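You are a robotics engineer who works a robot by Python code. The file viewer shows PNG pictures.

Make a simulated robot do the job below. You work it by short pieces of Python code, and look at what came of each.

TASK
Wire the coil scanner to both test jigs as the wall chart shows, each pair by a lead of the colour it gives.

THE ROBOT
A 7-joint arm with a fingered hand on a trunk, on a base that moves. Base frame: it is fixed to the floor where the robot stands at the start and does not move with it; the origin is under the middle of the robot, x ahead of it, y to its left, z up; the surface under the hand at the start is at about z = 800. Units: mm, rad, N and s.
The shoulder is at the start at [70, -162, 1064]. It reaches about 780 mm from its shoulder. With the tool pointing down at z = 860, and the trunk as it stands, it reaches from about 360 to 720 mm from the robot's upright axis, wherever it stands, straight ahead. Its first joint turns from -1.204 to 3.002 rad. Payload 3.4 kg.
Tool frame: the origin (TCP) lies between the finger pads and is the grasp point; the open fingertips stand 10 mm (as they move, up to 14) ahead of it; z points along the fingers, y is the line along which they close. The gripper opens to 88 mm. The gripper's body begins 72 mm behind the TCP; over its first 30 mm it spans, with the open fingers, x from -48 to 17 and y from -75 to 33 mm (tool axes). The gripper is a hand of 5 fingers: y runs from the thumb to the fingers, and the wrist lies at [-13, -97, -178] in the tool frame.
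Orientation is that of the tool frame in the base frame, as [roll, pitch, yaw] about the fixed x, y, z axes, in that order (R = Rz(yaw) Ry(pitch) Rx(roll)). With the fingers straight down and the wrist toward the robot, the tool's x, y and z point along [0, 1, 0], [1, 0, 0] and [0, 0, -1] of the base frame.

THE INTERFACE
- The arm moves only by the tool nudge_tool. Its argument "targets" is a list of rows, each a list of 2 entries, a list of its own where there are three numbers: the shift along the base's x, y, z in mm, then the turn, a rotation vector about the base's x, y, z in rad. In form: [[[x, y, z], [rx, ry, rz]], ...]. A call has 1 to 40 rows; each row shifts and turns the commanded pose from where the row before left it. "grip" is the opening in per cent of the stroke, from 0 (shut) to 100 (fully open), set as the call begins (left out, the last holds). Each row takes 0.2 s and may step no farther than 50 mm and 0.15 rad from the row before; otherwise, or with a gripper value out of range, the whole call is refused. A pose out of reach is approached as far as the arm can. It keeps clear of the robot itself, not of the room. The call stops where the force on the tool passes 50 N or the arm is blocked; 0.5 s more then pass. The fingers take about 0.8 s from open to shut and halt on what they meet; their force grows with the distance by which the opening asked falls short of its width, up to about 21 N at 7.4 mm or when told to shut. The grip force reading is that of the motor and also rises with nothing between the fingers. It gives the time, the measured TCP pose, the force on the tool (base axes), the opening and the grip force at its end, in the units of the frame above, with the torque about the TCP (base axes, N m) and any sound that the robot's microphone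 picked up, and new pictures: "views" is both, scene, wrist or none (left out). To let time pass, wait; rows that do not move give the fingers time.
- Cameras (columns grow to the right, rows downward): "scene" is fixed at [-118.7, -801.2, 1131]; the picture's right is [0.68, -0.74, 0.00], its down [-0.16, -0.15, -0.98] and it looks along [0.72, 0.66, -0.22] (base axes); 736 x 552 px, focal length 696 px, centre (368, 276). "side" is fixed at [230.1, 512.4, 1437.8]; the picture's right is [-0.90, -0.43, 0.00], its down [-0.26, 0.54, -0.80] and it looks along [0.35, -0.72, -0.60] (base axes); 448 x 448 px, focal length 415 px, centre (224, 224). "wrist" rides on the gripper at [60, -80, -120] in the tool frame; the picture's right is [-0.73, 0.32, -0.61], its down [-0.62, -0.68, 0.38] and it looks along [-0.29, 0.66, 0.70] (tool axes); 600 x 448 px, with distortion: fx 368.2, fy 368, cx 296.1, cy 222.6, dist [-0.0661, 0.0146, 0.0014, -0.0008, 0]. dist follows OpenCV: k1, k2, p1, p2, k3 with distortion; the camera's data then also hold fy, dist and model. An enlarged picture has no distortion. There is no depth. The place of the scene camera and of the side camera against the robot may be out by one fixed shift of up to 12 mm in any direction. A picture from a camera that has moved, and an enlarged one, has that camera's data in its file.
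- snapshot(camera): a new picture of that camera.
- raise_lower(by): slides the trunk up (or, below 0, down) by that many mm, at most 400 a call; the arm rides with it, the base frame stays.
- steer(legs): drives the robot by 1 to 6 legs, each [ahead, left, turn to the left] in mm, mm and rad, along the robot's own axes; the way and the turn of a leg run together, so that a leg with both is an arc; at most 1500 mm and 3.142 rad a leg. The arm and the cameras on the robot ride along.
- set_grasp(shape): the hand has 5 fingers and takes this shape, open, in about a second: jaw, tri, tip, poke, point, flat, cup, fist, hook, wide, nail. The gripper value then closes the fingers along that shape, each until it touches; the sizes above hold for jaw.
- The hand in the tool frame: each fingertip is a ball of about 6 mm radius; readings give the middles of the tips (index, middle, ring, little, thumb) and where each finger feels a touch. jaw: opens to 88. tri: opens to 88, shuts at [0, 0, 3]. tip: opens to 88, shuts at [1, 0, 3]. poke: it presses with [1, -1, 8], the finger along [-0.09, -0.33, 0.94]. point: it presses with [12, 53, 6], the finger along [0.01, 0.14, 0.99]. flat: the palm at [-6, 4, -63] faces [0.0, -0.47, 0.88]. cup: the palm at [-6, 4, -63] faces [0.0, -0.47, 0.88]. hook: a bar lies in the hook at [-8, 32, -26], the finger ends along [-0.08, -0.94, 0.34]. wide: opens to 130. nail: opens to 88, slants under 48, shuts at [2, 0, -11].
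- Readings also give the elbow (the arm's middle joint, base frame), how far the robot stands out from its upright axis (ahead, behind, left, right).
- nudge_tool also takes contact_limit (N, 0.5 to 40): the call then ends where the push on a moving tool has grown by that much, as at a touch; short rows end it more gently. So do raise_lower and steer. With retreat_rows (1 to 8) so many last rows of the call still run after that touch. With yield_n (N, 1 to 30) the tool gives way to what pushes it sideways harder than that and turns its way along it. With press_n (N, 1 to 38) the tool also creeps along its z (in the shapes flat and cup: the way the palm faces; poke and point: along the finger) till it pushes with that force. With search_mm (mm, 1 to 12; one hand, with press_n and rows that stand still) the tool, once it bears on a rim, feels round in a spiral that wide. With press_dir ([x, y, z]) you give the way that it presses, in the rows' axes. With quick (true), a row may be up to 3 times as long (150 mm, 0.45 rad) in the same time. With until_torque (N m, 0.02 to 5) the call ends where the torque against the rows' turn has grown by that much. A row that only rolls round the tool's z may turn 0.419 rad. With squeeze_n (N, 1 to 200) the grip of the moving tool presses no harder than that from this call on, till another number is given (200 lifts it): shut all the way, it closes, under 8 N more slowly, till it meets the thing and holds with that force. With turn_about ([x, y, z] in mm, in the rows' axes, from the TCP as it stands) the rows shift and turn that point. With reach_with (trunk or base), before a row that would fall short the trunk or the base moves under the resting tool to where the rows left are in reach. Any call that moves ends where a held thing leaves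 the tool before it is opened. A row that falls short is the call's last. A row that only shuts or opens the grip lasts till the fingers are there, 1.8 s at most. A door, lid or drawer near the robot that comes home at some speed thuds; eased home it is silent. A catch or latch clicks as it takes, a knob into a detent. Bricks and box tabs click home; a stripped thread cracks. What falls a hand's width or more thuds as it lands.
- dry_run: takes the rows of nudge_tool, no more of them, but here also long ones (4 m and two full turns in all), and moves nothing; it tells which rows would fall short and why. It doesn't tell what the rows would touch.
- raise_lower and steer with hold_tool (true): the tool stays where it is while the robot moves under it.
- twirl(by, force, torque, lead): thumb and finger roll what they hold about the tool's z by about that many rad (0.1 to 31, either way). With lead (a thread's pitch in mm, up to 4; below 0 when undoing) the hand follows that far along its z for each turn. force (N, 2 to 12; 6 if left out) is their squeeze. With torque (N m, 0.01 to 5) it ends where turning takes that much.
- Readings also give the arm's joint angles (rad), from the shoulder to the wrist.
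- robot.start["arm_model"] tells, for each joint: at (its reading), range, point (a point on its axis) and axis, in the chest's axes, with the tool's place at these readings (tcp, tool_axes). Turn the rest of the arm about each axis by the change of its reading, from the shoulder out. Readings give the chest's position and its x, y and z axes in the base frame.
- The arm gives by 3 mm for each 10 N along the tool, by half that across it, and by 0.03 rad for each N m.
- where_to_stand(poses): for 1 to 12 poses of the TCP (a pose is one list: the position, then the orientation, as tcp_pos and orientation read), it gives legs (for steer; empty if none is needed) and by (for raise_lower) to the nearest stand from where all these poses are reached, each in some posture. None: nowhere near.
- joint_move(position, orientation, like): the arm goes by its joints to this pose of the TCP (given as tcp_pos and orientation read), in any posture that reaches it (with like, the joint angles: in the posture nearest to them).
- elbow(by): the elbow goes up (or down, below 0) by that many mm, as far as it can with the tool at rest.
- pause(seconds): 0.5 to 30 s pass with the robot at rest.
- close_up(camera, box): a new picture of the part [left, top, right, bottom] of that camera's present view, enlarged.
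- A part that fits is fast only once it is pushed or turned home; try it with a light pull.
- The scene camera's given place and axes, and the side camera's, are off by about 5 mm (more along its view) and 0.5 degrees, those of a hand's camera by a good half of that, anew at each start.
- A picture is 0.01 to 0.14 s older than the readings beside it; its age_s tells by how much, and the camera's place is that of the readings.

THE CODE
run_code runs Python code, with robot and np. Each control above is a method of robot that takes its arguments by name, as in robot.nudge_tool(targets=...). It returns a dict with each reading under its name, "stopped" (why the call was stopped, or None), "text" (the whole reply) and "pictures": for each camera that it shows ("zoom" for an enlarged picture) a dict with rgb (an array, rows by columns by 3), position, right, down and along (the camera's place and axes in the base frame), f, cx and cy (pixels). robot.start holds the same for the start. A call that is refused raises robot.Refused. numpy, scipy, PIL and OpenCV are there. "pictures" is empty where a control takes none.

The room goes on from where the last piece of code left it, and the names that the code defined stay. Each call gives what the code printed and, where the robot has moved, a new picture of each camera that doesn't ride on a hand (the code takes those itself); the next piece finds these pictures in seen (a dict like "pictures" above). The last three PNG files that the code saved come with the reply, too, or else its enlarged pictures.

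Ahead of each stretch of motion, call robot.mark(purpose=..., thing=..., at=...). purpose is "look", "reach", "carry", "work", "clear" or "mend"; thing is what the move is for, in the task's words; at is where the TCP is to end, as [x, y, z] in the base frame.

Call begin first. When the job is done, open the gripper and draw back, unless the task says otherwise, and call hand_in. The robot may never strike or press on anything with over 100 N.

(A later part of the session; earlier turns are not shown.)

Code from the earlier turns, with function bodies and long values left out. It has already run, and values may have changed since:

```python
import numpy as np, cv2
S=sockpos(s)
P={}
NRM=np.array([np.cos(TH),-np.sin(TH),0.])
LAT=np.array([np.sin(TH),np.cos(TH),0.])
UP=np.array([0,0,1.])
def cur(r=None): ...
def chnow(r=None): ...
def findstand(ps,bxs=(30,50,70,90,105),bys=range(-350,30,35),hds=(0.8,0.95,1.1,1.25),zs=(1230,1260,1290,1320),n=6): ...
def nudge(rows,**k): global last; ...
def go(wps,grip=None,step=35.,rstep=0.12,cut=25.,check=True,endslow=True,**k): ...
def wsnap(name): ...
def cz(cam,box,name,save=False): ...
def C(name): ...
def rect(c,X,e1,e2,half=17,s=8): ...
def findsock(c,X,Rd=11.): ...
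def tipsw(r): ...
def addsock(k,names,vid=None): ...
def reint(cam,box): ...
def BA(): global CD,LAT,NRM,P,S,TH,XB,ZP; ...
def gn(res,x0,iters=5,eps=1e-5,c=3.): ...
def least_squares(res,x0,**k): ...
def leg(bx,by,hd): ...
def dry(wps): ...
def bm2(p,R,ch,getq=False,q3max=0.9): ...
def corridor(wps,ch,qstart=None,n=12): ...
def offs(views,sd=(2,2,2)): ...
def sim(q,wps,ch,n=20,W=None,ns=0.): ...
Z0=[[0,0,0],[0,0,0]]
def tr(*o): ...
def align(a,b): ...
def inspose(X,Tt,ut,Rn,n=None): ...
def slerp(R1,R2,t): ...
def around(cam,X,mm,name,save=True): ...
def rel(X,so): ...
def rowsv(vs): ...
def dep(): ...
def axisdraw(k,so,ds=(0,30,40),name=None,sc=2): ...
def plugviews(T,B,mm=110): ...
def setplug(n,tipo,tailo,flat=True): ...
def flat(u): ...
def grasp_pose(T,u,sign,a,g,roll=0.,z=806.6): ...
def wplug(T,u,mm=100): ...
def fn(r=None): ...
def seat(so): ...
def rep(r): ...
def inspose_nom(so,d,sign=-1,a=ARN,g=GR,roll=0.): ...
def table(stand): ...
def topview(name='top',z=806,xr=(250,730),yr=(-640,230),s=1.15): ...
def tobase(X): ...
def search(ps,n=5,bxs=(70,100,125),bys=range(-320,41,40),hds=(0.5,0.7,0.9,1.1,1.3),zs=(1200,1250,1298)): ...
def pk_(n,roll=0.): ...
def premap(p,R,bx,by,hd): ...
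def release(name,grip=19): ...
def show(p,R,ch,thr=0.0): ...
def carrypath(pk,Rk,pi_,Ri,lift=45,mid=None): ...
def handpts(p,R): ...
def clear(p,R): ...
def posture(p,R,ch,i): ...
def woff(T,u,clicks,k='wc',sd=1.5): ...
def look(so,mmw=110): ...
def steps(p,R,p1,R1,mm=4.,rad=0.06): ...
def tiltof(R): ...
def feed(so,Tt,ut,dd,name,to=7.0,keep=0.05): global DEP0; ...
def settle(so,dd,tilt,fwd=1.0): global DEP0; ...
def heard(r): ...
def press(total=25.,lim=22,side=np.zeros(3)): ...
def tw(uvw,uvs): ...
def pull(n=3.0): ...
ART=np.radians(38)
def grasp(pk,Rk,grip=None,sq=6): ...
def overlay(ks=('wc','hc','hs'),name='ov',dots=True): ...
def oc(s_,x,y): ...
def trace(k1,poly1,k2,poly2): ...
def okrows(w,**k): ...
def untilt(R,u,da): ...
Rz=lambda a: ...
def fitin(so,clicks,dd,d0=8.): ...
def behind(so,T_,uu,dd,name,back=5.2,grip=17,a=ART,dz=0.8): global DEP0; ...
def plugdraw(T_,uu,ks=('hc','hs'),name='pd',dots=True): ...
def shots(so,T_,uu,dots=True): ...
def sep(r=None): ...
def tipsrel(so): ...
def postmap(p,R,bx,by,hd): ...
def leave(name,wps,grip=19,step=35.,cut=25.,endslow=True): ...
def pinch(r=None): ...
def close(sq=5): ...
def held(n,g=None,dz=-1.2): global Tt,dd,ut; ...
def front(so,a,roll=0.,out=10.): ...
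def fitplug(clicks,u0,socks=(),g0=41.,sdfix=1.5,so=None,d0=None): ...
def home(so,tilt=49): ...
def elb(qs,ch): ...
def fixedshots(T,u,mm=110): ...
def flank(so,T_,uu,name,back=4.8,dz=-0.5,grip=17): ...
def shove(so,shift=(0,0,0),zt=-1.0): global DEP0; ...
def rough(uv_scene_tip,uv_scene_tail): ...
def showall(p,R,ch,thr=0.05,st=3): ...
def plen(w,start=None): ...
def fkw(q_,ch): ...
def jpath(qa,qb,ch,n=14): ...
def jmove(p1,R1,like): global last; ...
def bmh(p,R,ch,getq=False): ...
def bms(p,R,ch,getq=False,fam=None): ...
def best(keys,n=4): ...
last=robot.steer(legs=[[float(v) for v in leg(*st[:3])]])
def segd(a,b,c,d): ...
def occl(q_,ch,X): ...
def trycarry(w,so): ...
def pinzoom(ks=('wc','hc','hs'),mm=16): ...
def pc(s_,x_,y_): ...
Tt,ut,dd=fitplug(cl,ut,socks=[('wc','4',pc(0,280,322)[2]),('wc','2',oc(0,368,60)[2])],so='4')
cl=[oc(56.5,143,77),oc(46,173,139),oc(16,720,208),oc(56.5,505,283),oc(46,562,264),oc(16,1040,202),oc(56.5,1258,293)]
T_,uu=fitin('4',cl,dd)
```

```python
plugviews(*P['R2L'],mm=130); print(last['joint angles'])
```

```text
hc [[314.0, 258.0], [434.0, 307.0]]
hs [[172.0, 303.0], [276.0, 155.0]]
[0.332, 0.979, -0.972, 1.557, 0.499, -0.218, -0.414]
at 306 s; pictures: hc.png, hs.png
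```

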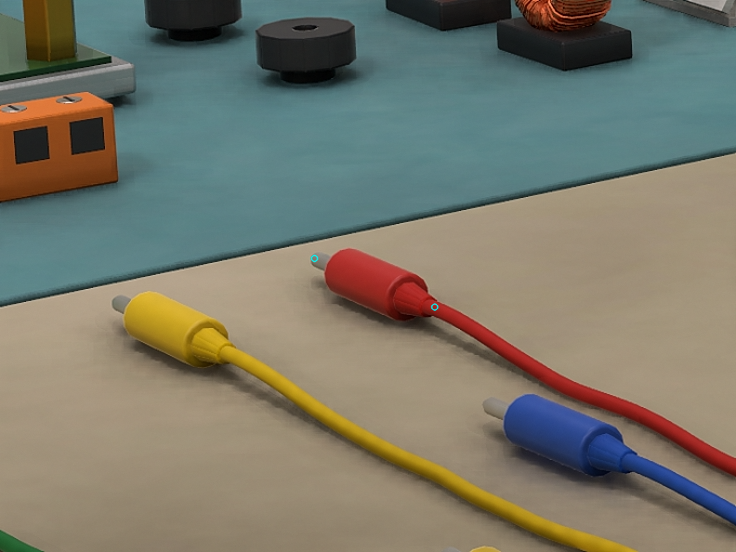

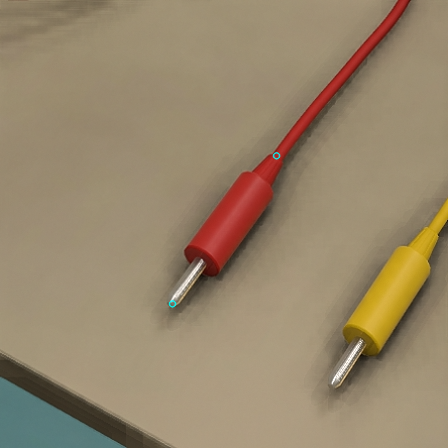

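```python
T,u=setplug('R2L',[('hc',(311,257)),('hs',(171,305))],[('hc',(432,307)),('hs',(275,157))]); u=flat(u); print(u)
pk,Rk=grasp_pose(T,u,-1,ART,41.5,0,807.3)
p,R=cur(); p4,R4_=inspose_nom('2',-10,a=ART,g=41); p5,_=inspose_nom('2',18,a=ART,g=41)
w=[(p-NRM*6+UP*16,R),(p-NRM*55+UP*45+LAT*25,slerp(R,Rk,0.12)),(pk+[25,-50,58],slerp(R,Rk,0.88)),(pk+[0,-3,32],Rk),(pk+[0,0,16],Rk)]
w3=[(pk,Rk),(pk+[0,0,14],Rk),(pk+[10,-20,50],slerp(Rk,R4_,0.15)),(p4-NRM*52+UP*22+LAT*20,slerp(Rk,R4_,0.88)),(p4,R4_),(p5,R4_)]
qs=sim(last['joint angles'],w+w3,chnow()); print(np.c_[qs[::20].round(2),elb(qs[::20],chnow()).round(0)]); print(okrows(w+w3[:1]),okrows(w+w3,step=49,rstep=0.148), occl(qs[-21],chnow(),S['2']))
```

```text
R2L [466.6 168.1 806.7] [0.1 0.1] [464.1 111.2 806.3] [0.1 0.1] len 56.9
[0.044 0.999 0.   ]
[[   0.33    0.98   -0.97    1.56    0.5    -0.22   -0.41  390.   -426.   1124.  ]
 [   0.3     1.01   -0.93    1.64    0.48   -0.26   -0.39  386.   -435.   1130.  ]
 [   0.35    1.11   -1.04    1.84    0.53   -0.27   -0.46  390.   -451.   1156.  ]
 [   1.49    0.18   -2.72    1.37    0.72    0.64   -0.42  520.   -154.   1251.  ]
 [   1.38   -0.04   -2.79    1.07    0.63    0.81   -0.31  490.    -97.   1216.  ]
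 [   1.32   -0.06   -2.8     0.97    0.62    0.84   -0.29  482.    -94.   1197.  ]
 [   1.25   -0.07   -2.81    0.88    0.61    0.87   -0.28  473.    -93.   1179.  ]
 [   1.31   -0.06   -2.8     0.96    0.62    0.84   -0.29  481.    -94.   1195.  ]
 [   1.45    0.13   -2.66    1.35    0.77    0.55   -0.42  514.   -140.   1239.  ]
 [   0.33    0.91   -1.      1.8     0.43   -0.4    -0.46  389.   -412.   1109.  ]
 [   0.31    0.83   -0.89    1.6     0.38   -0.39   -0.39  386.   -394.   1091.  ]
 [   0.44    0.83   -0.99    1.49    0.5    -0.32   -0.45  407.   -385.   1101.  ]]
True True [55, 158]
at 306 s; pictures: scene, side
```

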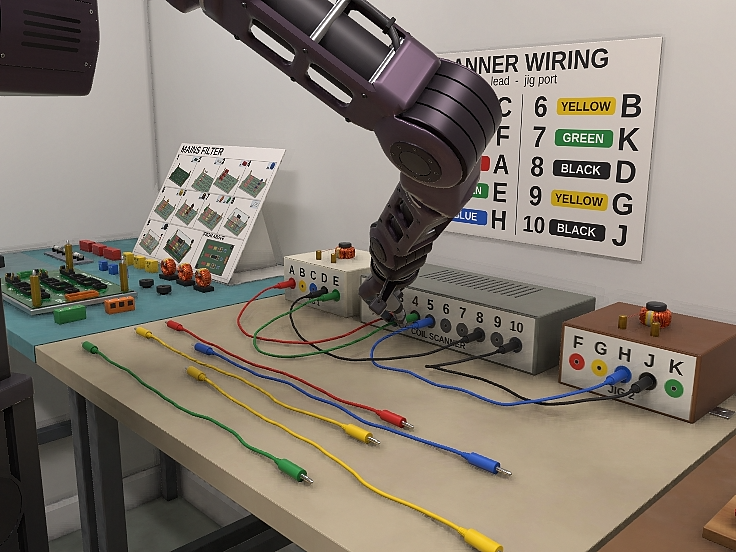

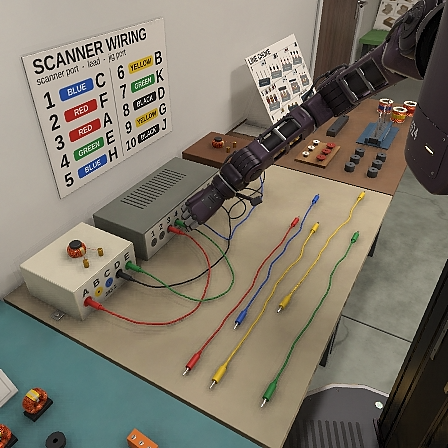

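```python
release('green lead plug in scanner port 4',grip=17)
p,R=cur(); w[0]=(p-NRM*6+UP*16,R)
robot.mark(purpose='reach',thing='second red lead, left plug',at=pk.round(1).tolist())
r=go(w,step=40); rep(r); print(r['joint angles'],r['elbow'])
seat('4'); wplug(T,u); fixedshots(T,u)
```

```text
t 306.9 stop  tcp [645.7, -172.4, 836.4] F [0.4, -0.2, 0.4] mean [0.62, -0.27, -0.15] gap 15.2 gf 0.0 []
   tips [0.2, 13.1, 2.9] [0.1, -14.9, 3.0] touch None z [833.9 834. ]
go 17 rows; err [-0.3  0.6  0.2] [0.001 0.005 0.001]  t 310.7 stop None tcp [464.5, 125.5, 826.0] F [0.6, 0.7, -0.6] gap 15.2 gf 0.0
t 310.7 stop  tcp [464.5, 125.5, 826.0] F [0.6, 0.7, -0.6] mean None gap 15.2 gf 0.0 []
   tips [0.2, 13.1, 2.9] [-0.1, -14.3, 2.3] touch None z [823.7 824.2]
[1.243, 0.082, -2.464, 0.976, 0.14, 0.773, -0.054] [487.3, -128.2, 1179.6]
[[343.0, 307.0], [322.0, 260.0], [274.0, 154.0], [255.0, 113.0]]
at 311 s; pictures: scene, side, seat.png, wc.png, fx.png
```

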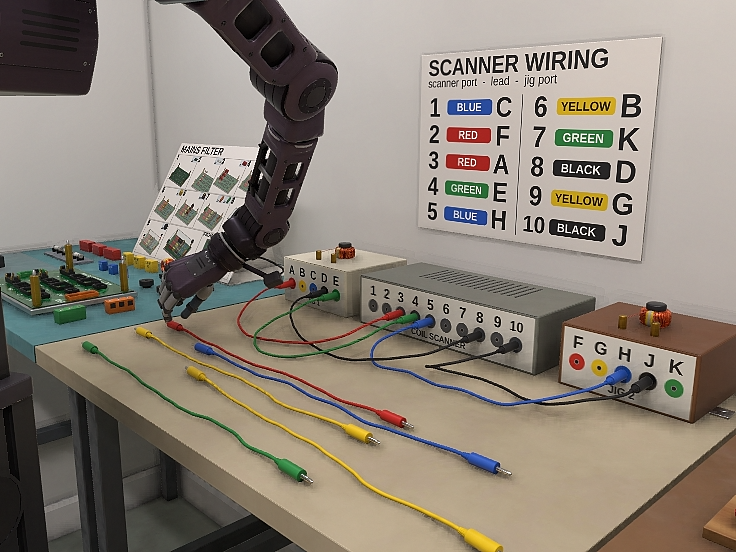

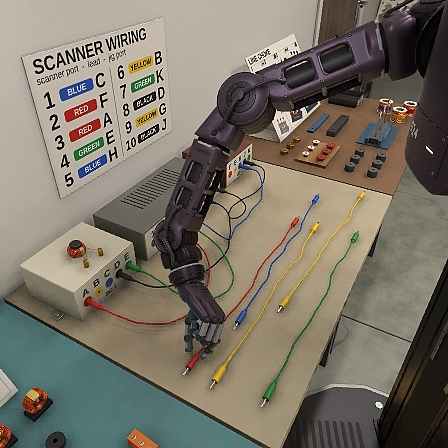

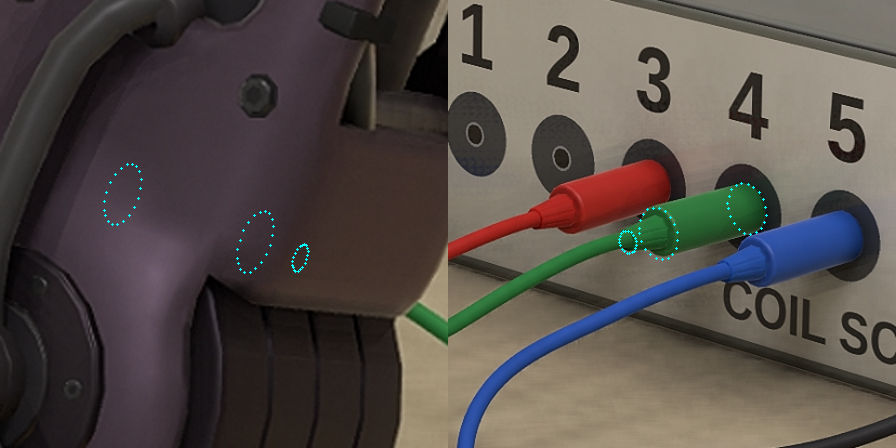

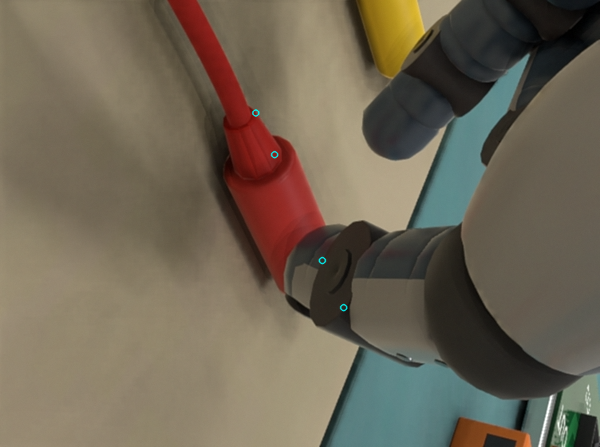

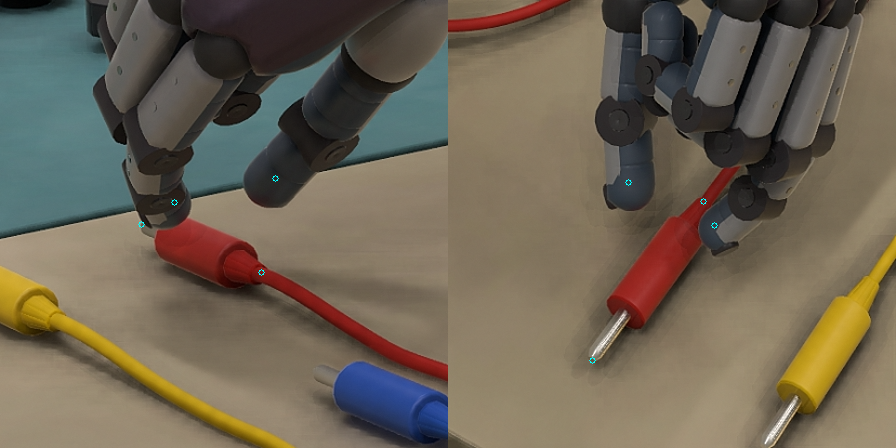

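```python
def carry(n,so,name,side=1,g=None,out=9.,d0=(-0.5,1.5,0.8),lift=None,step=26):
    """side: +1 if the plug comes from the left of the socket, -1 from the right"""
    global Tt,dd
    u=held(n,g); Tt=Tt+np.array([0.62,0,0.79])*2.0; dd=np.array(d0,float); p,R=cur(); pi_,Ri=front(so,ART,out=out)
    h_=pi_-p; h_[2]=0; h_/=np.linalg.norm(h_)
    w=[(p+[0,0,14],R),(p+h_*20+UP*48,slerp(R,Ri,0.15)),(pi_-NRM*50+UP*22+LAT*20*side,slerp(R,Ri,0.88)),(pi_-NRM*16+UP*3,Ri),(pi_,Ri)]
    trycarry(w,so)
    robot.mark(purpose='carry',thing=name,at=pi_.round(1).tolist())
    r=go(w,step=step,rstep=0.115,cut=16); rep(r); print(r['joint angles'],sep())
    look(so); pinzoom(); overlay()
ok=grasp(pk+[0.8,-0.5,-0.5],Rk,sq=6)
if ok: carry('R2L','2','red lead plug to scanner port 2',side=1)
```

```text
go 4 rows; err [-0.2 -0.8  1. ] [ 0.001  0.004 -0.001]  t 312.1 stop None tcp [465.4, 123.6, 812.8] F [1.2, 0.8, -0.1] gap 15.2 gf 0.0
t 312.9 stop  tcp [467.1, 124.3, 809.7] F [0.5, -0.8, 2.4] mean [0.33, -1.03, 2.1] gap 15.3 gf 0.1 []
   tips [0.2, 13.1, 2.9] [-0.1, -14.3, 2.3] touch [None, None, None, None, [1.8, -17.1, 10.0]] z [807.3 807.9]
t 314.1 stop  tcp [465.3, 124.0, 809.8] F [-1.1, -1.0, 2.8] mean [-0.83, -1.04, 3.65] gap 6.2 gf 5.7 []
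   tips [-0.4, 10.4, 3.8] [-0.4, -8.4, 1.6] touch [[0.5, 10.2, 5.8], None, None, None, [-0.3, -4.2, 3.1]] z [807.1 808.8]
grasp ok True sep 18.8
g 42.1 [-33.    1.2  29.4] [-0.786 -0.002  0.618]
True end [ 0.61  0.93 -1.35  1.61 -0.06 -0.34  0.29] marg 0.23 elbow [ 426. -396. 1134.] min z 1132.0 sight [55, 156]
go 18 rows; err [ 2.  -1.  -1.6] [-0.006  0.005 -0.003]  t 318.1 stop None tcp [637.3, -114.0, 838.6] F [-0.7, 0.4, 0.3] gap 4.8 gf 3.5
t 318.1 stop  tcp [637.3, -114.0, 838.6] F [-0.7, 0.4, 0.3] mean None gap 4.8 gf 3.5 []
   tips [-0.4, 10.4, 3.8] [0.6, -8.6, 2.3] touch [[0.9, 7.5, 3.6], None, None, None, [0.1, -3.9, 4.0]] z [835.8 836.5]
[0.696, 0.932, -1.482, 1.602, -0.147, -0.349, 0.442] 19.0
wc pred tip/front/rear/tail [[300.0, 272.0], [284.0, 228.0], [247.0, 126.0], [232.0, 87.0]] socket [[322.0, 280.0]]
hc pred tip/front/rear/tail [[423.0, 280.0], [376.0, 292.0], [283.0, 315.0], [251.0, 323.0]] socket [[434.0, 262.0]]
hs pred tip/front/rear/tail [[194.0, 217.0], [230.0, 231.0], [300.0, 258.0], [324.0, 267.0]] socket [[175.0, 210.0]]
wc [[236, 263], [192, 145]]
hc [[718, 205], [562, 245]]
hs [[1033, 195], [1212, 263]]
wc tip/front/rear/tail in overlay [[253, 309], [232, 254], [187, 130], [168, 78]]
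hc tip/front/rear/tail in overlay [[772, 192], [701, 210], [564, 244], [514, 257]]
hs tip/front/rear/tail in overlay [[985, 176], [1058, 204], [1199, 257], [1249, 276]]
at 318 s; pictures: scene, side, hs.png, pin.png, ov.png
```

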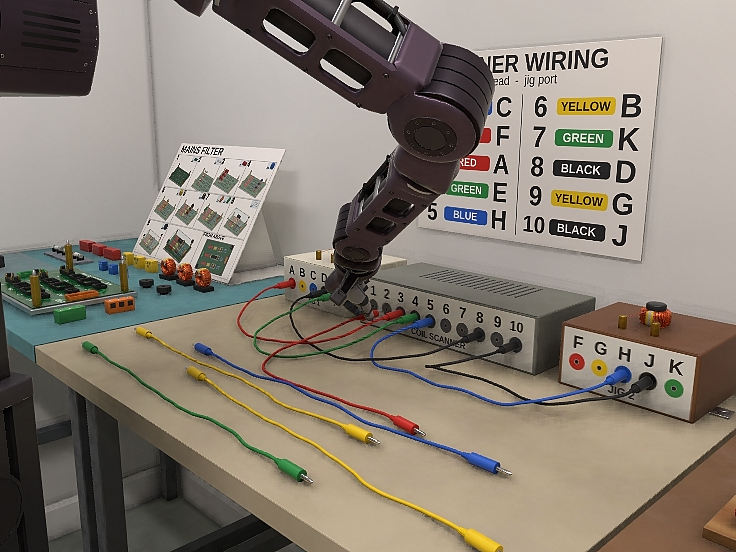

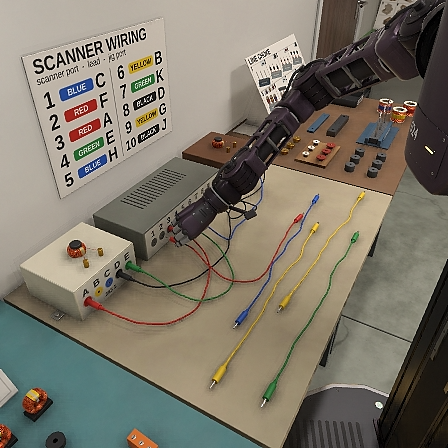

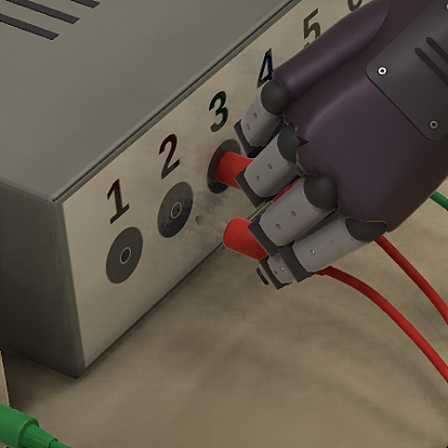

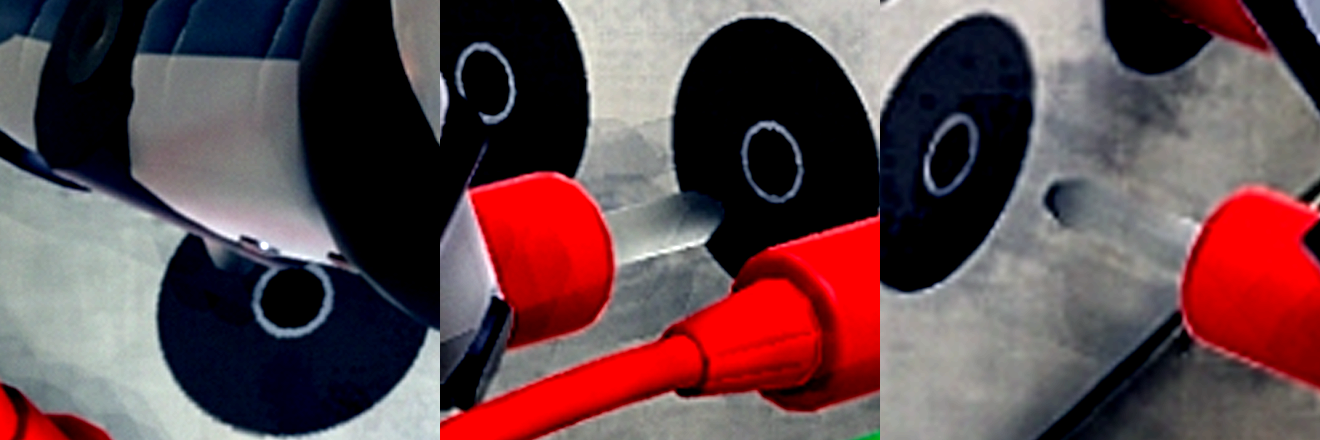

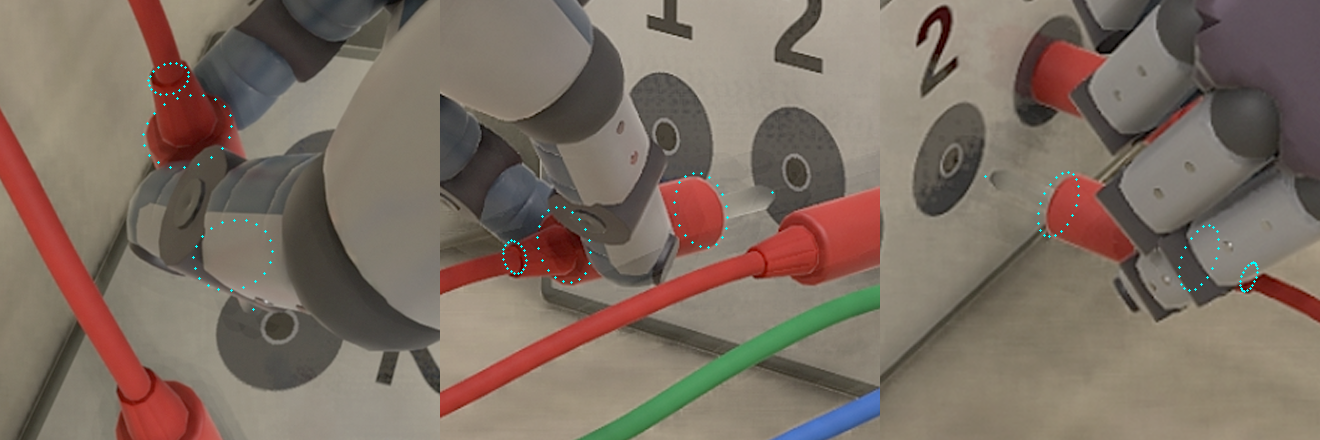

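```python
def aimfeed(so,cl,socks,name):
    global Tt,ut,dd
    Tt,ut,dd=fitplug(cl,ut,socks=socks,so=so); e=rel(cur()[0]+cur()[1]@Tt+dd,so)
    assert -16<e[0]<-3.5 and abs(e[1])<7 and abs(e[2])<7, 'check the fit'
    d=feed(so,Tt,ut,dd,name,to=8.5); print(tipsrel(so)); shots(so,S[so]+NRM*6,NRM+UP*0.045)
cl=[pc(0,724,210),pc(0,1044,196),pc(0,241,266),oc(56.5,172,74),oc(46,190,132),oc(56.5,513,258),oc(46,563,247),('hs','r0',np.array([382,71.])),('hs','r1',np.array([433,125.]))]
aimfeed('2',cl,[('wc','2',pc(0,292,299)[2])],'red lead plug into scanner port 2')
```

```text
tip [-31.5   0.6  29.9] axis [-0.786 -0.012  0.618] g 41.5 pinch off axis [0.  0.1 0.7] off [-0.1  1.2 -0. ] res [-0.2 -0.  -0.  -0.6 -0.3  0.1 -0.1  0.8  0.1 -2.1  0.4  0.1  0.3 -0.4  0.3  1.4  0.6  1.1 -0.5  0.1]
tip rel. hole (in, left, up) [-7.26 -1.83 -1.99] sd [0.41 0.34 0.27] axis left/up -0.013 -0.005 sd [0.006 0.007]
t 320.4 stop stopped in row 6: the force on the tool changed by as much a tcp [651.1, -113.3, 840.8] F [-1.8, 0.1, 0.6] mean None gap 4.6 gf 4.2 []
   tips [-0.4, 10.4, 3.8] [0.0, -7.8, 2.6] touch [[0.0, 7.4, 4.0], None, None, None, [0.5, -4.0, 3.2]] z [838.1 838.8]
depth 6.5
[-34.7   0.5   2.1]
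wc [[270, 339], [243, 274], [182, 128], [156, 68]]
hc [[808, 173], [724, 199], [562, 251], [505, 270]]
hs [[947, 155], [1034, 192], [1200, 262], [1259, 287]]
at 320 s; pictures: scene, side, pd.png
```

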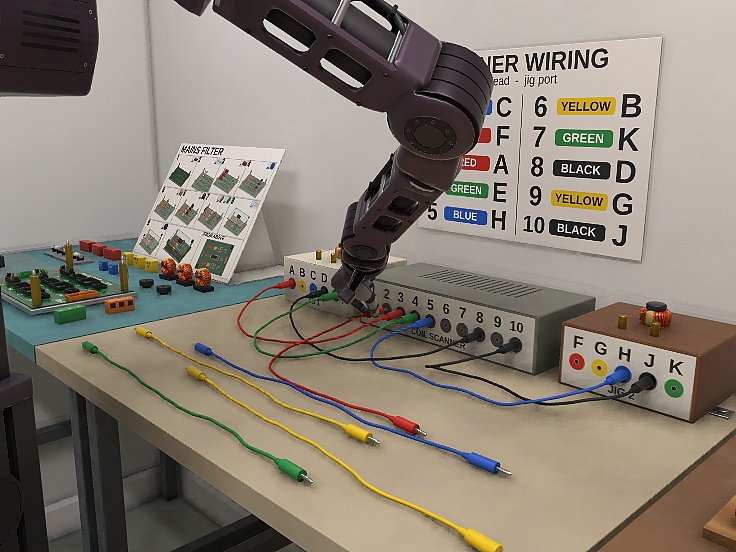

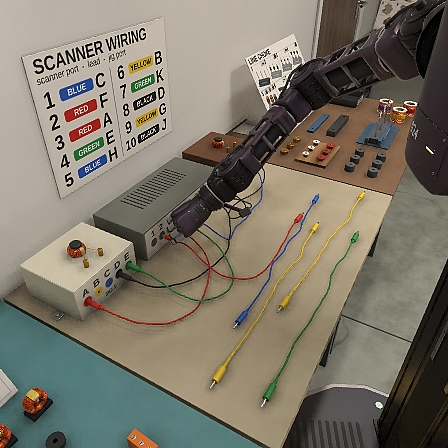

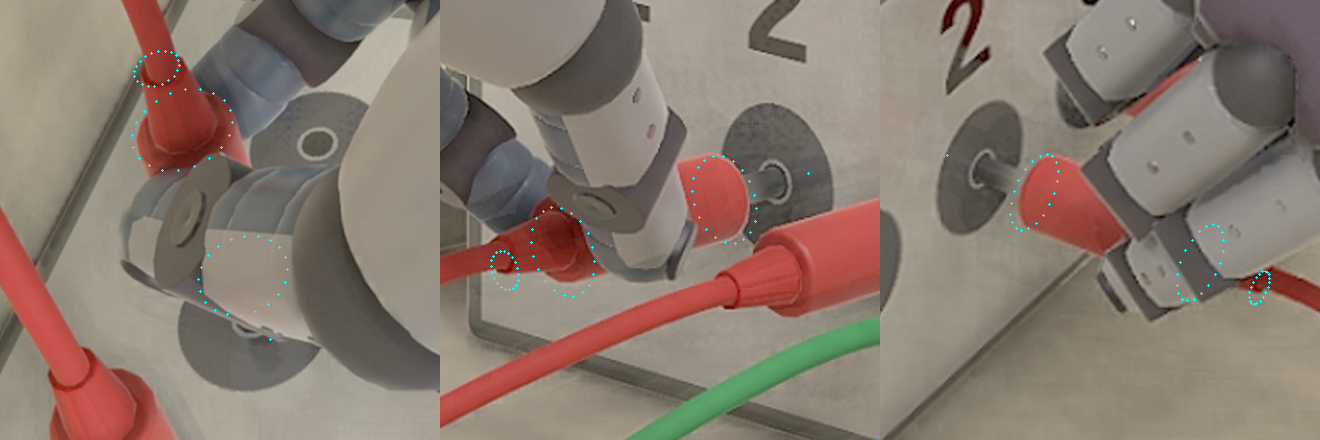

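```python
cl=[oc(56.5,163,70),oc(46,187,133),oc(16,718,198),oc(56.5,503,254),oc(46,562,240),oc(16,1042,193),oc(56.5,1262,277)]
T_,uu=fitin('2',cl,dd)
def sag(so,T_,uu,up=0.05):
    d_=rel(T_,so)[0]; v=NRM+LAT*(uu@LAT)+UP*max(uu[2],up); v/=np.linalg.norm(v); return S[so]+v*d_,v
T_,uu=sag('2',T_,uu)
flank('2',T_,uu,'red lead plug in scanner port 2',grip=16); shots('2',T_,uu)
```

```text
depth, left, up [4.995 0.02  0.015] res [ 1.2  0.5  0.8 -1.3  0.6 -0.3  0.5  2.2 -0.3  1.2 -0.5 -0.7  1.6 -0.2  0.1  0.1] shoulder [-40.99  -0.8   -0.61] boot [-44.99  -0.88  -0.67]
t 322.3 stop  tcp [640.5, -112.5, 835.6] F [0.8, -0.2, 0.0] mean None gap 12.2 gf 0.0 []
   tips [-0.1, 13.2, 3.2] [0.5, -14.8, 2.7] touch None z [833.1 833.2]
err [ 0.1 -0.5 -0.7] tips [-45.8  -1.5  -3.2] want [-45.74  -0.54  -2.79]
wc [[272, 338], [244, 274], [180, 129], [154, 70]]
hc [[807, 170], [724, 198], [563, 253], [505, 273]]
hs [[946, 157], [1034, 193], [1200, 261], [1260, 285]]
at 322 s; pictures: scene, side, pd.png
```

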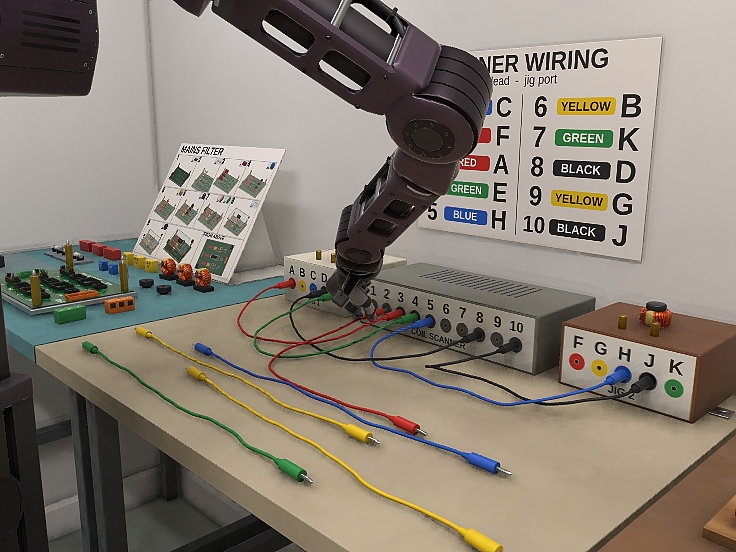

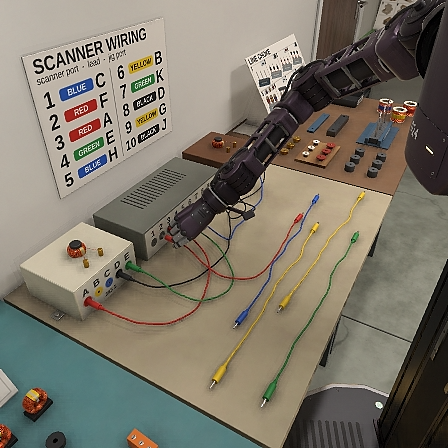

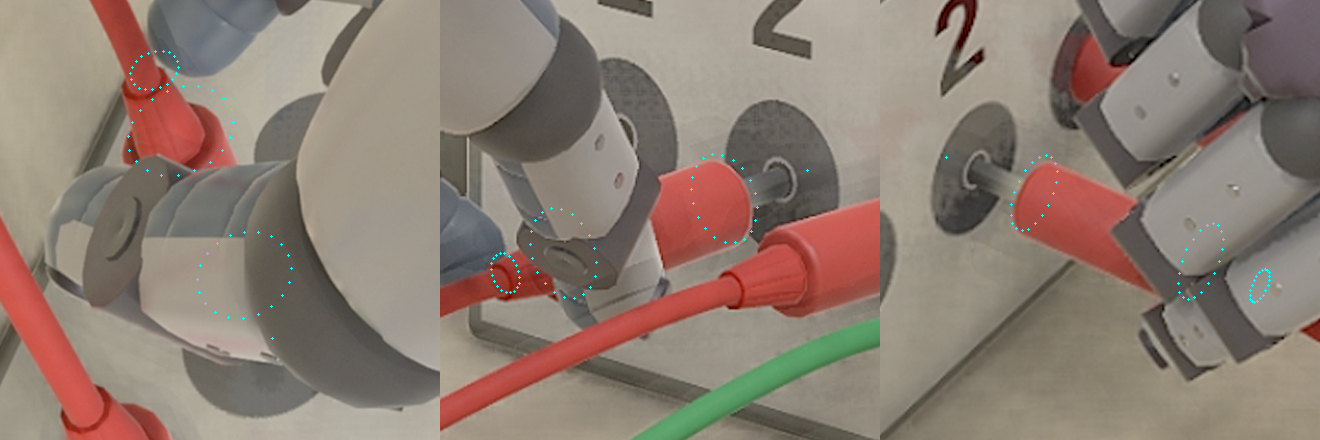

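```python
s_=shove('2',(0,0.2,-0.4),zt=-0.3); seat('2')
A_,B_=rough((426,435),(390,416)); print(A_,B_); plugviews(A_,B_,mm=120)
```

```text
t 323.9 stop  tcp [640.9, -111.9, 835.4] F [0.0, -0.1, -0.6] mean None gap 3.4 gf 7.2 []
   tips [1.1, 7.6, 2.9] [0.4, -7.5, 2.5] touch [[1.7, 2.5, 4.1], None, None, None, [-0.8, -3.4, 2.9]] z [832.4 833.2]
15.1 [-46.   -0.   -3.5]
t 325.4 stop  tcp [654.9, -111.0, 839.6] F [-12.3, 0.8, 1.6] mean None gap 3.4 gf 7.1 ['heard: snap']
   tips [0.6, 6.3, 2.5] [3.0, -7.9, 3.6] touch [[0.8, 4.9, 3.6], None, None, None, [1.9, -3.9, 3.2]] z [837.3 834.9]
14.2 [-32.7   1.   -0.2] -12.3 True
t 327.6 stop  tcp [650.7, -112.9, 838.3] F [2.1, 0.2, 1.7] mean [0.92, 0.63, 0.78] gap 2.8 gf 7.1 []
   tips [1.0, 6.7, 2.6] [0.1, -7.3, 1.6] touch [[0.4, 4.5, 4.0], None, None, None, [-0.1, -3.4, 3.5]] z [835.6 837. ]
pull 2.1 depth 11.9
[ 426.025 -393.738  806.5  ] [ 436.597 -335.298  806.5  ]
hc [[491.0, 344.0], [258.0, 221.0]]
hs [[259.0, 192.0], [189.0, 262.0]]
at 328 s; pictures: scene, side, seat.png, hc.png, hs.png
```

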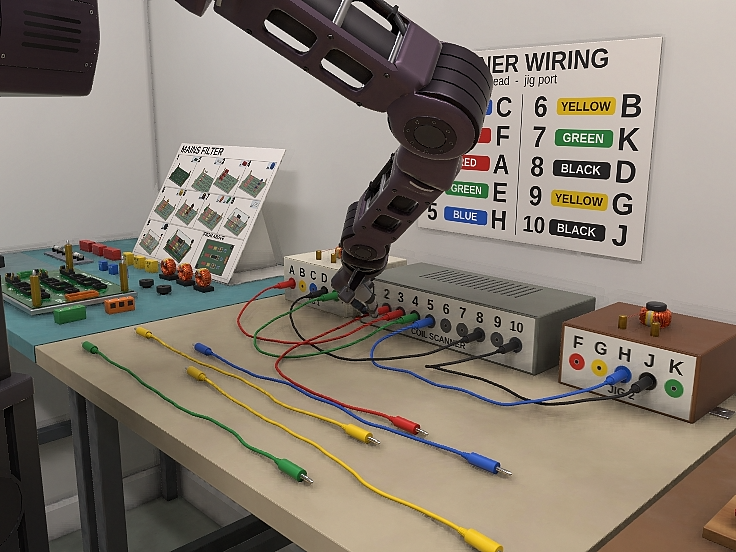

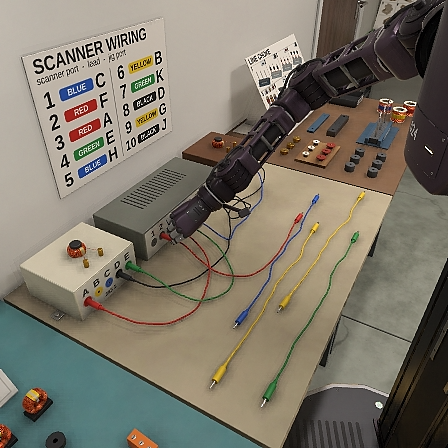

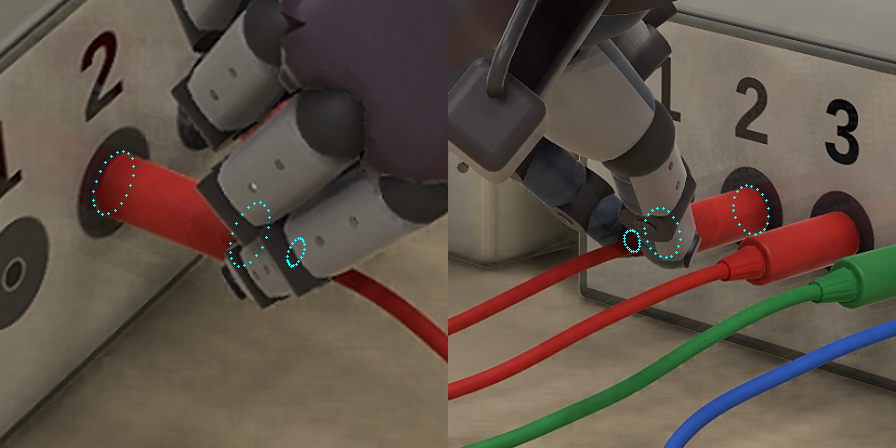

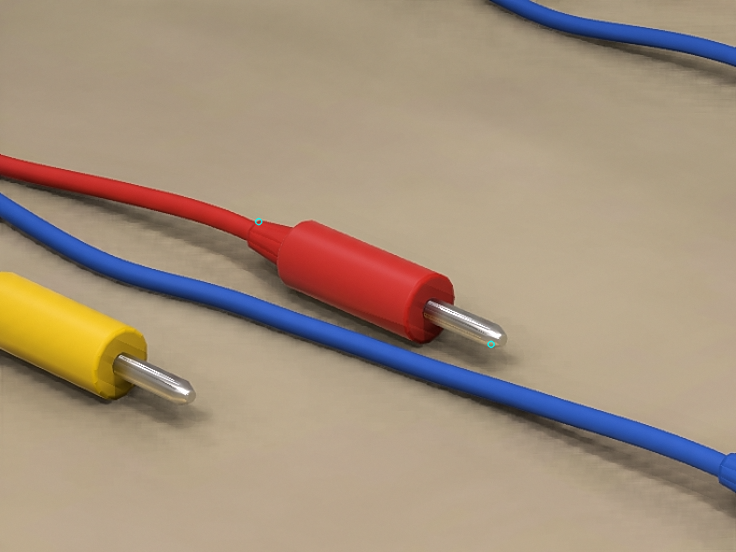

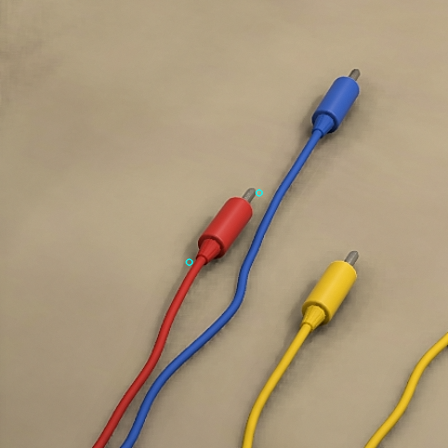

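```python
T,u=setplug('R2R',[('hc',(507,339)),('hs',(253,188))],[('hc',(252,233)),('hs',(199,262))]); u=flat(u); print(u)
def gapto(T,u,poly_hs,poly_hc):
    X=trace('hs',poly_hs,'hc',poly_hc); n_=np.cross(u,UP); print('s, lateral (thumb side +), z'); print(np.c_[(T-X)@u,(X-T)@n_,X[:,2]].round(0))
gapto(T,u,[(272,208),(257,240),(245,270),(238,298),(222,322),(195,347)],[(0,205),(60,243),(130,275),(230,300),(330,335),(430,370),(540,405),(640,435),(720,465)])
pk,Rk=grasp_pose(T,u,-1,ART,41.5,0,807.3); print(bms(pk,Rk,chnow(),True))
p,R=cur(); p4,R4_=inspose_nom('F',-10,a=ART,g=41); p5,_=inspose_nom('F',18,a=ART,g=41)
w=[(p-NRM*6+UP*16,R),(p-NRM*55+UP*45-LAT*20,slerp(R,Rk,0.1)),(pk+[25,50,56],slerp(R,untilt(Rk,u,0.1),0.88)),(pk+[0,3,32],untilt(Rk,u,0.04)),(pk+[0,0,16],Rk)]
w3=[(pk,Rk),(pk+[0,0,14],Rk),(pk+[20,-5,50],slerp(Rk,R4_,0.15)),(p4-NRM*52+UP*22,slerp(Rk,R4_,0.88)),(p4,R4_),(p5,R4_)]
qs=sim(last['joint angles'],w+w3,chnow()); print(np.c_[qs[::20].round(2),elb(qs[::20],chnow()).round(0)]); print(okrows(w+w3[:1]),okrows(w+w3,step=49,rstep=0.148), occl(qs[-21],chnow(),S['F']))
```

```text
R2R [ 428.8 -395.   806.9] [0.1 0.1] [ 432.9 -337.1  806.2] [0.1 0.1] len 58.0
[-0.071 -0.998  0.   ]
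(272, 208) [ 419. -391.  802.] 0.1
(257, 240) [ 418. -368.  802.] 0.0
(245, 270) [ 416. -345.  802.] 0.1
(238, 298) [ 413. -327.  802.] 0.0
(222, 322) [ 414. -309.  802.] 0.0
(195, 347) [ 419. -291.  802.] 0.1
s, lateral (thumb side +), z
[[  3.  10. 802.]
 [ 27.  13. 802.]
 [ 49.  16. 802.]
 [ 66.  20. 802.]
 [ 84.  21. 802.]
 [103.  17. 802.]]
(np.float64(0.24650157566538677), array([-0.603,  0.213,  0.038,  1.984, -0.71 , -1.167,  0.577]))
[[   0.73    0.92   -1.5     1.55   -0.11   -0.3     0.42  444.   -387.   1144.  ]
 [   0.76    0.96   -1.52    1.63   -0.08   -0.34    0.41  445.   -395.   1155.  ]
 [   0.64    1.06   -1.44    1.95   -0.16   -0.68    0.52  423.   -425.   1160.  ]
 [   0.12    1.1    -1.24    2.23   -0.24   -1.71    1.41  353.   -463.   1138.  ]
 [   0.04    1.11   -1.22    2.13   -0.19   -1.75    1.57  341.   -469.   1137.  ]
 [   0.04    1.06   -1.24    2.05   -0.21   -1.74    1.55  339.   -461.   1125.  ]
 [   0.04    1.02   -1.24    1.98   -0.22   -1.71    1.56  336.   -455.   1116.  ]
 [   0.04    1.05   -1.24    2.04   -0.21   -1.74    1.55  338.   -460.   1123.  ]
 [   0.06    1.22   -1.29    2.18   -0.31   -1.62    1.45  347.   -483.   1167.  ]
 [   0.1     1.52   -1.34    1.52   -1.92   -0.58    2.37  353.   -510.   1256.  ]
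 [   0.32    1.34   -1.41    1.09   -2.59   -0.68    2.92  371.   -489.   1207.  ]
 [   0.42    1.27   -1.44    0.95   -2.72   -0.72    3.06  383.   -476.   1193.  ]]
True True [35, 177]
at 328 s; pictures: scene, side
```

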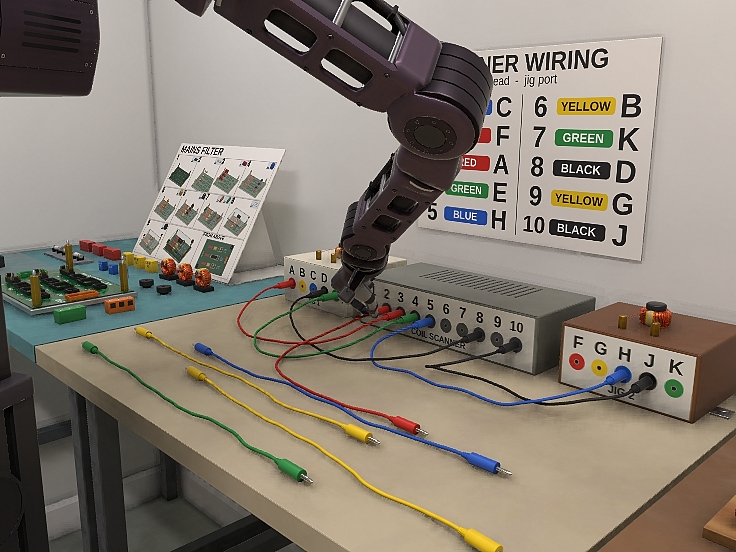

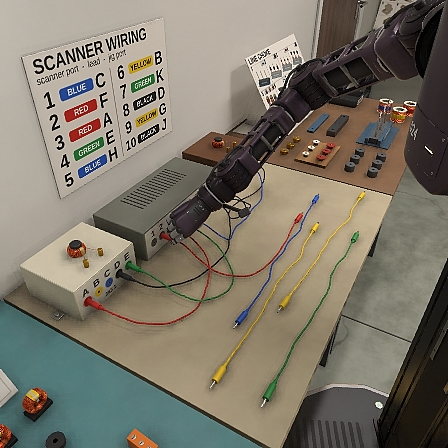

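```python
n_=np.cross(u,UP); pl=pk-u*30-n_*2.5
release('red lead plug in scanner port 2',grip=17)
p,R=cur()
w=[(p-NRM*6+UP*16,R),(p-NRM*55+UP*45-LAT*20,slerp(R,Rk,0.1)),(pl+[25,40,54],slerp(R,untilt(Rk,u,0.12),0.88)),(pl+[0,3,30],untilt(Rk,u,0.05)),(pl+[0,0,14],Rk)]
print(okrows(w+[(pl,Rk),(pk,Rk)]))
robot.mark(purpose='reach',thing='second red lead, right plug',at=pk.round(1).tolist())
r=go(w,step=40); rep(r); print(r['joint angles'],r['elbow'])
seat('2'); wplug(T,u,130); fixedshots(T,u,130)
```

```text
t 328.7 stop  tcp [649.1, -112.1, 838.5] F [-0.3, -0.9, 0.2] mean [1.21, -0.14, 0.45] gap 17.1 gf 0.0 []
   tips [0.3, 14.1, 2.8] [0.0, -14.6, 2.0] touch None z [836. 837.]
True
go 17 rows; err [ 0.9 -1.   2. ] [-0.004  0.004 -0.004]  t 333.4 stop None tcp [437.3, -323.2, 825.8] F [-0.3, -0.2, -0.5] gap 17.3 gf 0.1
t 333.4 stop  tcp [437.3, -323.2, 825.8] F [-0.3, -0.2, -0.5] mean None gap 17.3 gf 0.1 []
   tips [0.3, 14.1, 2.8] [0.0, -14.6, 2.0] touch None z [823.4 824.3]
[-0.548, 0.244, -0.07, 2.035, -0.724, -1.318, 0.583] [129.8, -348.5, 1028.6]
[[330.0, 277.0], [315.0, 245.0], [283.0, 175.0], [270.0, 148.0]]
at 333 s; pictures: scene, side, seat.png, wc.png, fx.png
```

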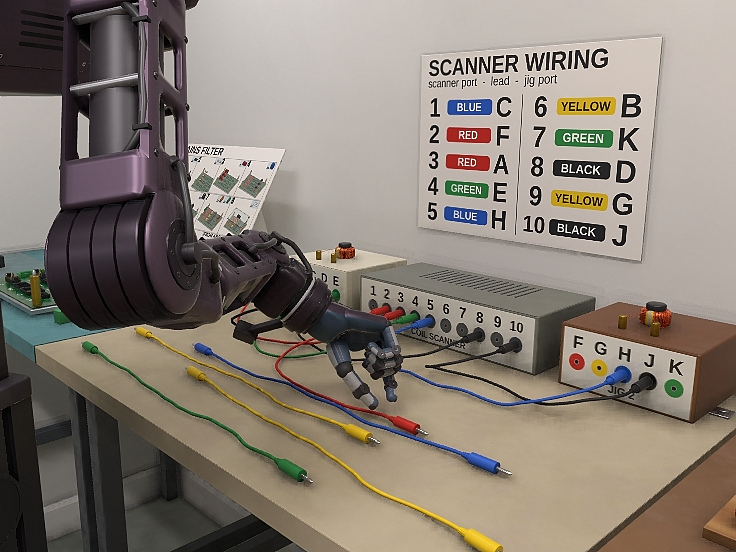

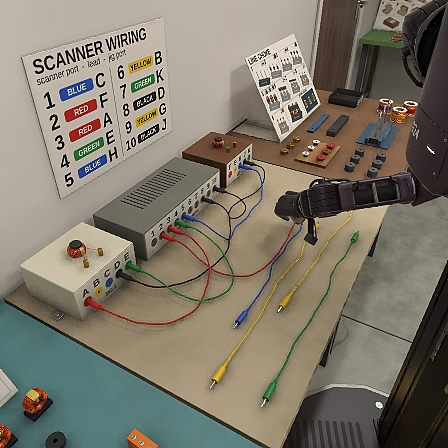

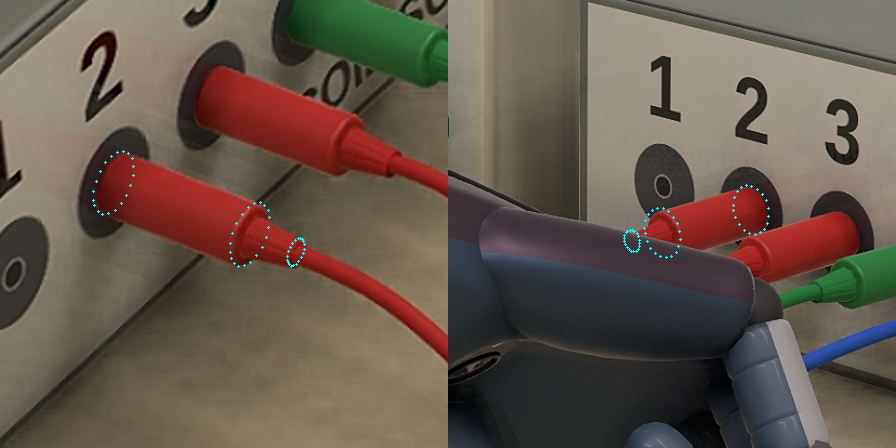

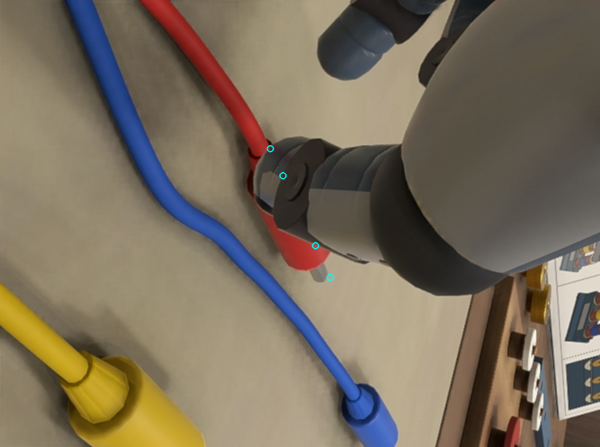

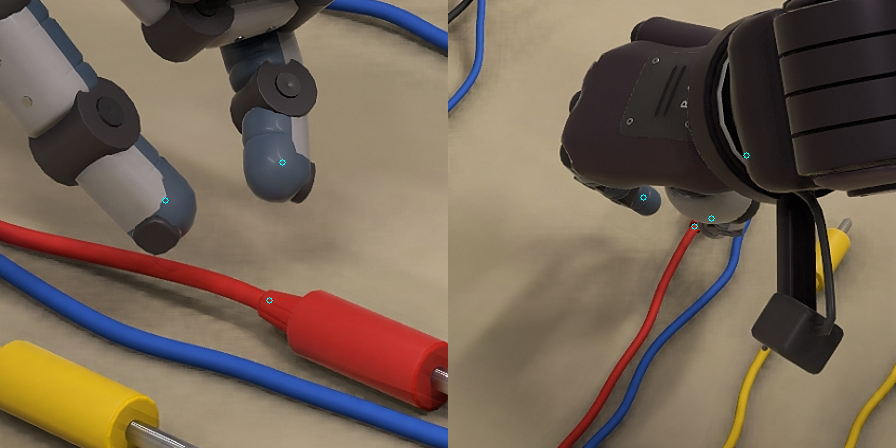

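```python
r=go([(pl+[0,0,2.0],Rk)],step=12,check=False)
r=nudge([[[0,0,-2],[0,0,0]],Z0],press_n=2,press_dir=[0,0,-1]); rep(r)
p,R=cur(); d_=pk+n_*0.8-p; d_[2]=0; fw=d_@u; lt=d_@n_; print(fw,lt)
if max(tipsw(last)[[0,4],2])<809.8:
    r=nudge(rowsv([u*fw/6+n_*lt/3]*3+[u*fw/6]*3),press_n=1.5,press_dir=[0,0,-1]); rep(r); print((cur()[0]-pk).round(1))
wplug(T,u,110); fixedshots(T,u,120)
```

```text
go 4 rows; err [ 0.1  1.1 -2.4] [ 0.005 -0.003 -0.004]  t 334.6 stop None tcp [436.5, -321.1, 809.4] F [0.4, 0.1, -0.6] gap 17.3 gf 0.1
t 335.6 stop  tcp [436.2, -322.5, 809.0] F [1.1, -0.2, 3.7] mean None gap 16.7 gf 0.1 []
   tips [1.1, 9.4, 2.1] [0.8, -8.6, 0.6] touch [[2.7, 8.6, 9.2], None, None, None, None] z [806.7 808. ]
29.659737182692076 3.128044968187533
t 337.4 stop  tcp [430.8, -350.6, 810.6] F [0.0, 1.4, 2.0] mean None gap 15.7 gf 0.2 []
   tips [1.3, 12.7, 3.4] [0.5, -14.5, 3.0] touch [None, None, None, None, [3.7, -17.1, 9.7]] z [807.1 807.9]
[-1.   1.3  0.8]
[[330.0, 297.0], [315.0, 256.0], [280.0, 162.0], [267.0, 124.0]]
at 338 s; pictures: scene, side, wc.png, fx.png
```

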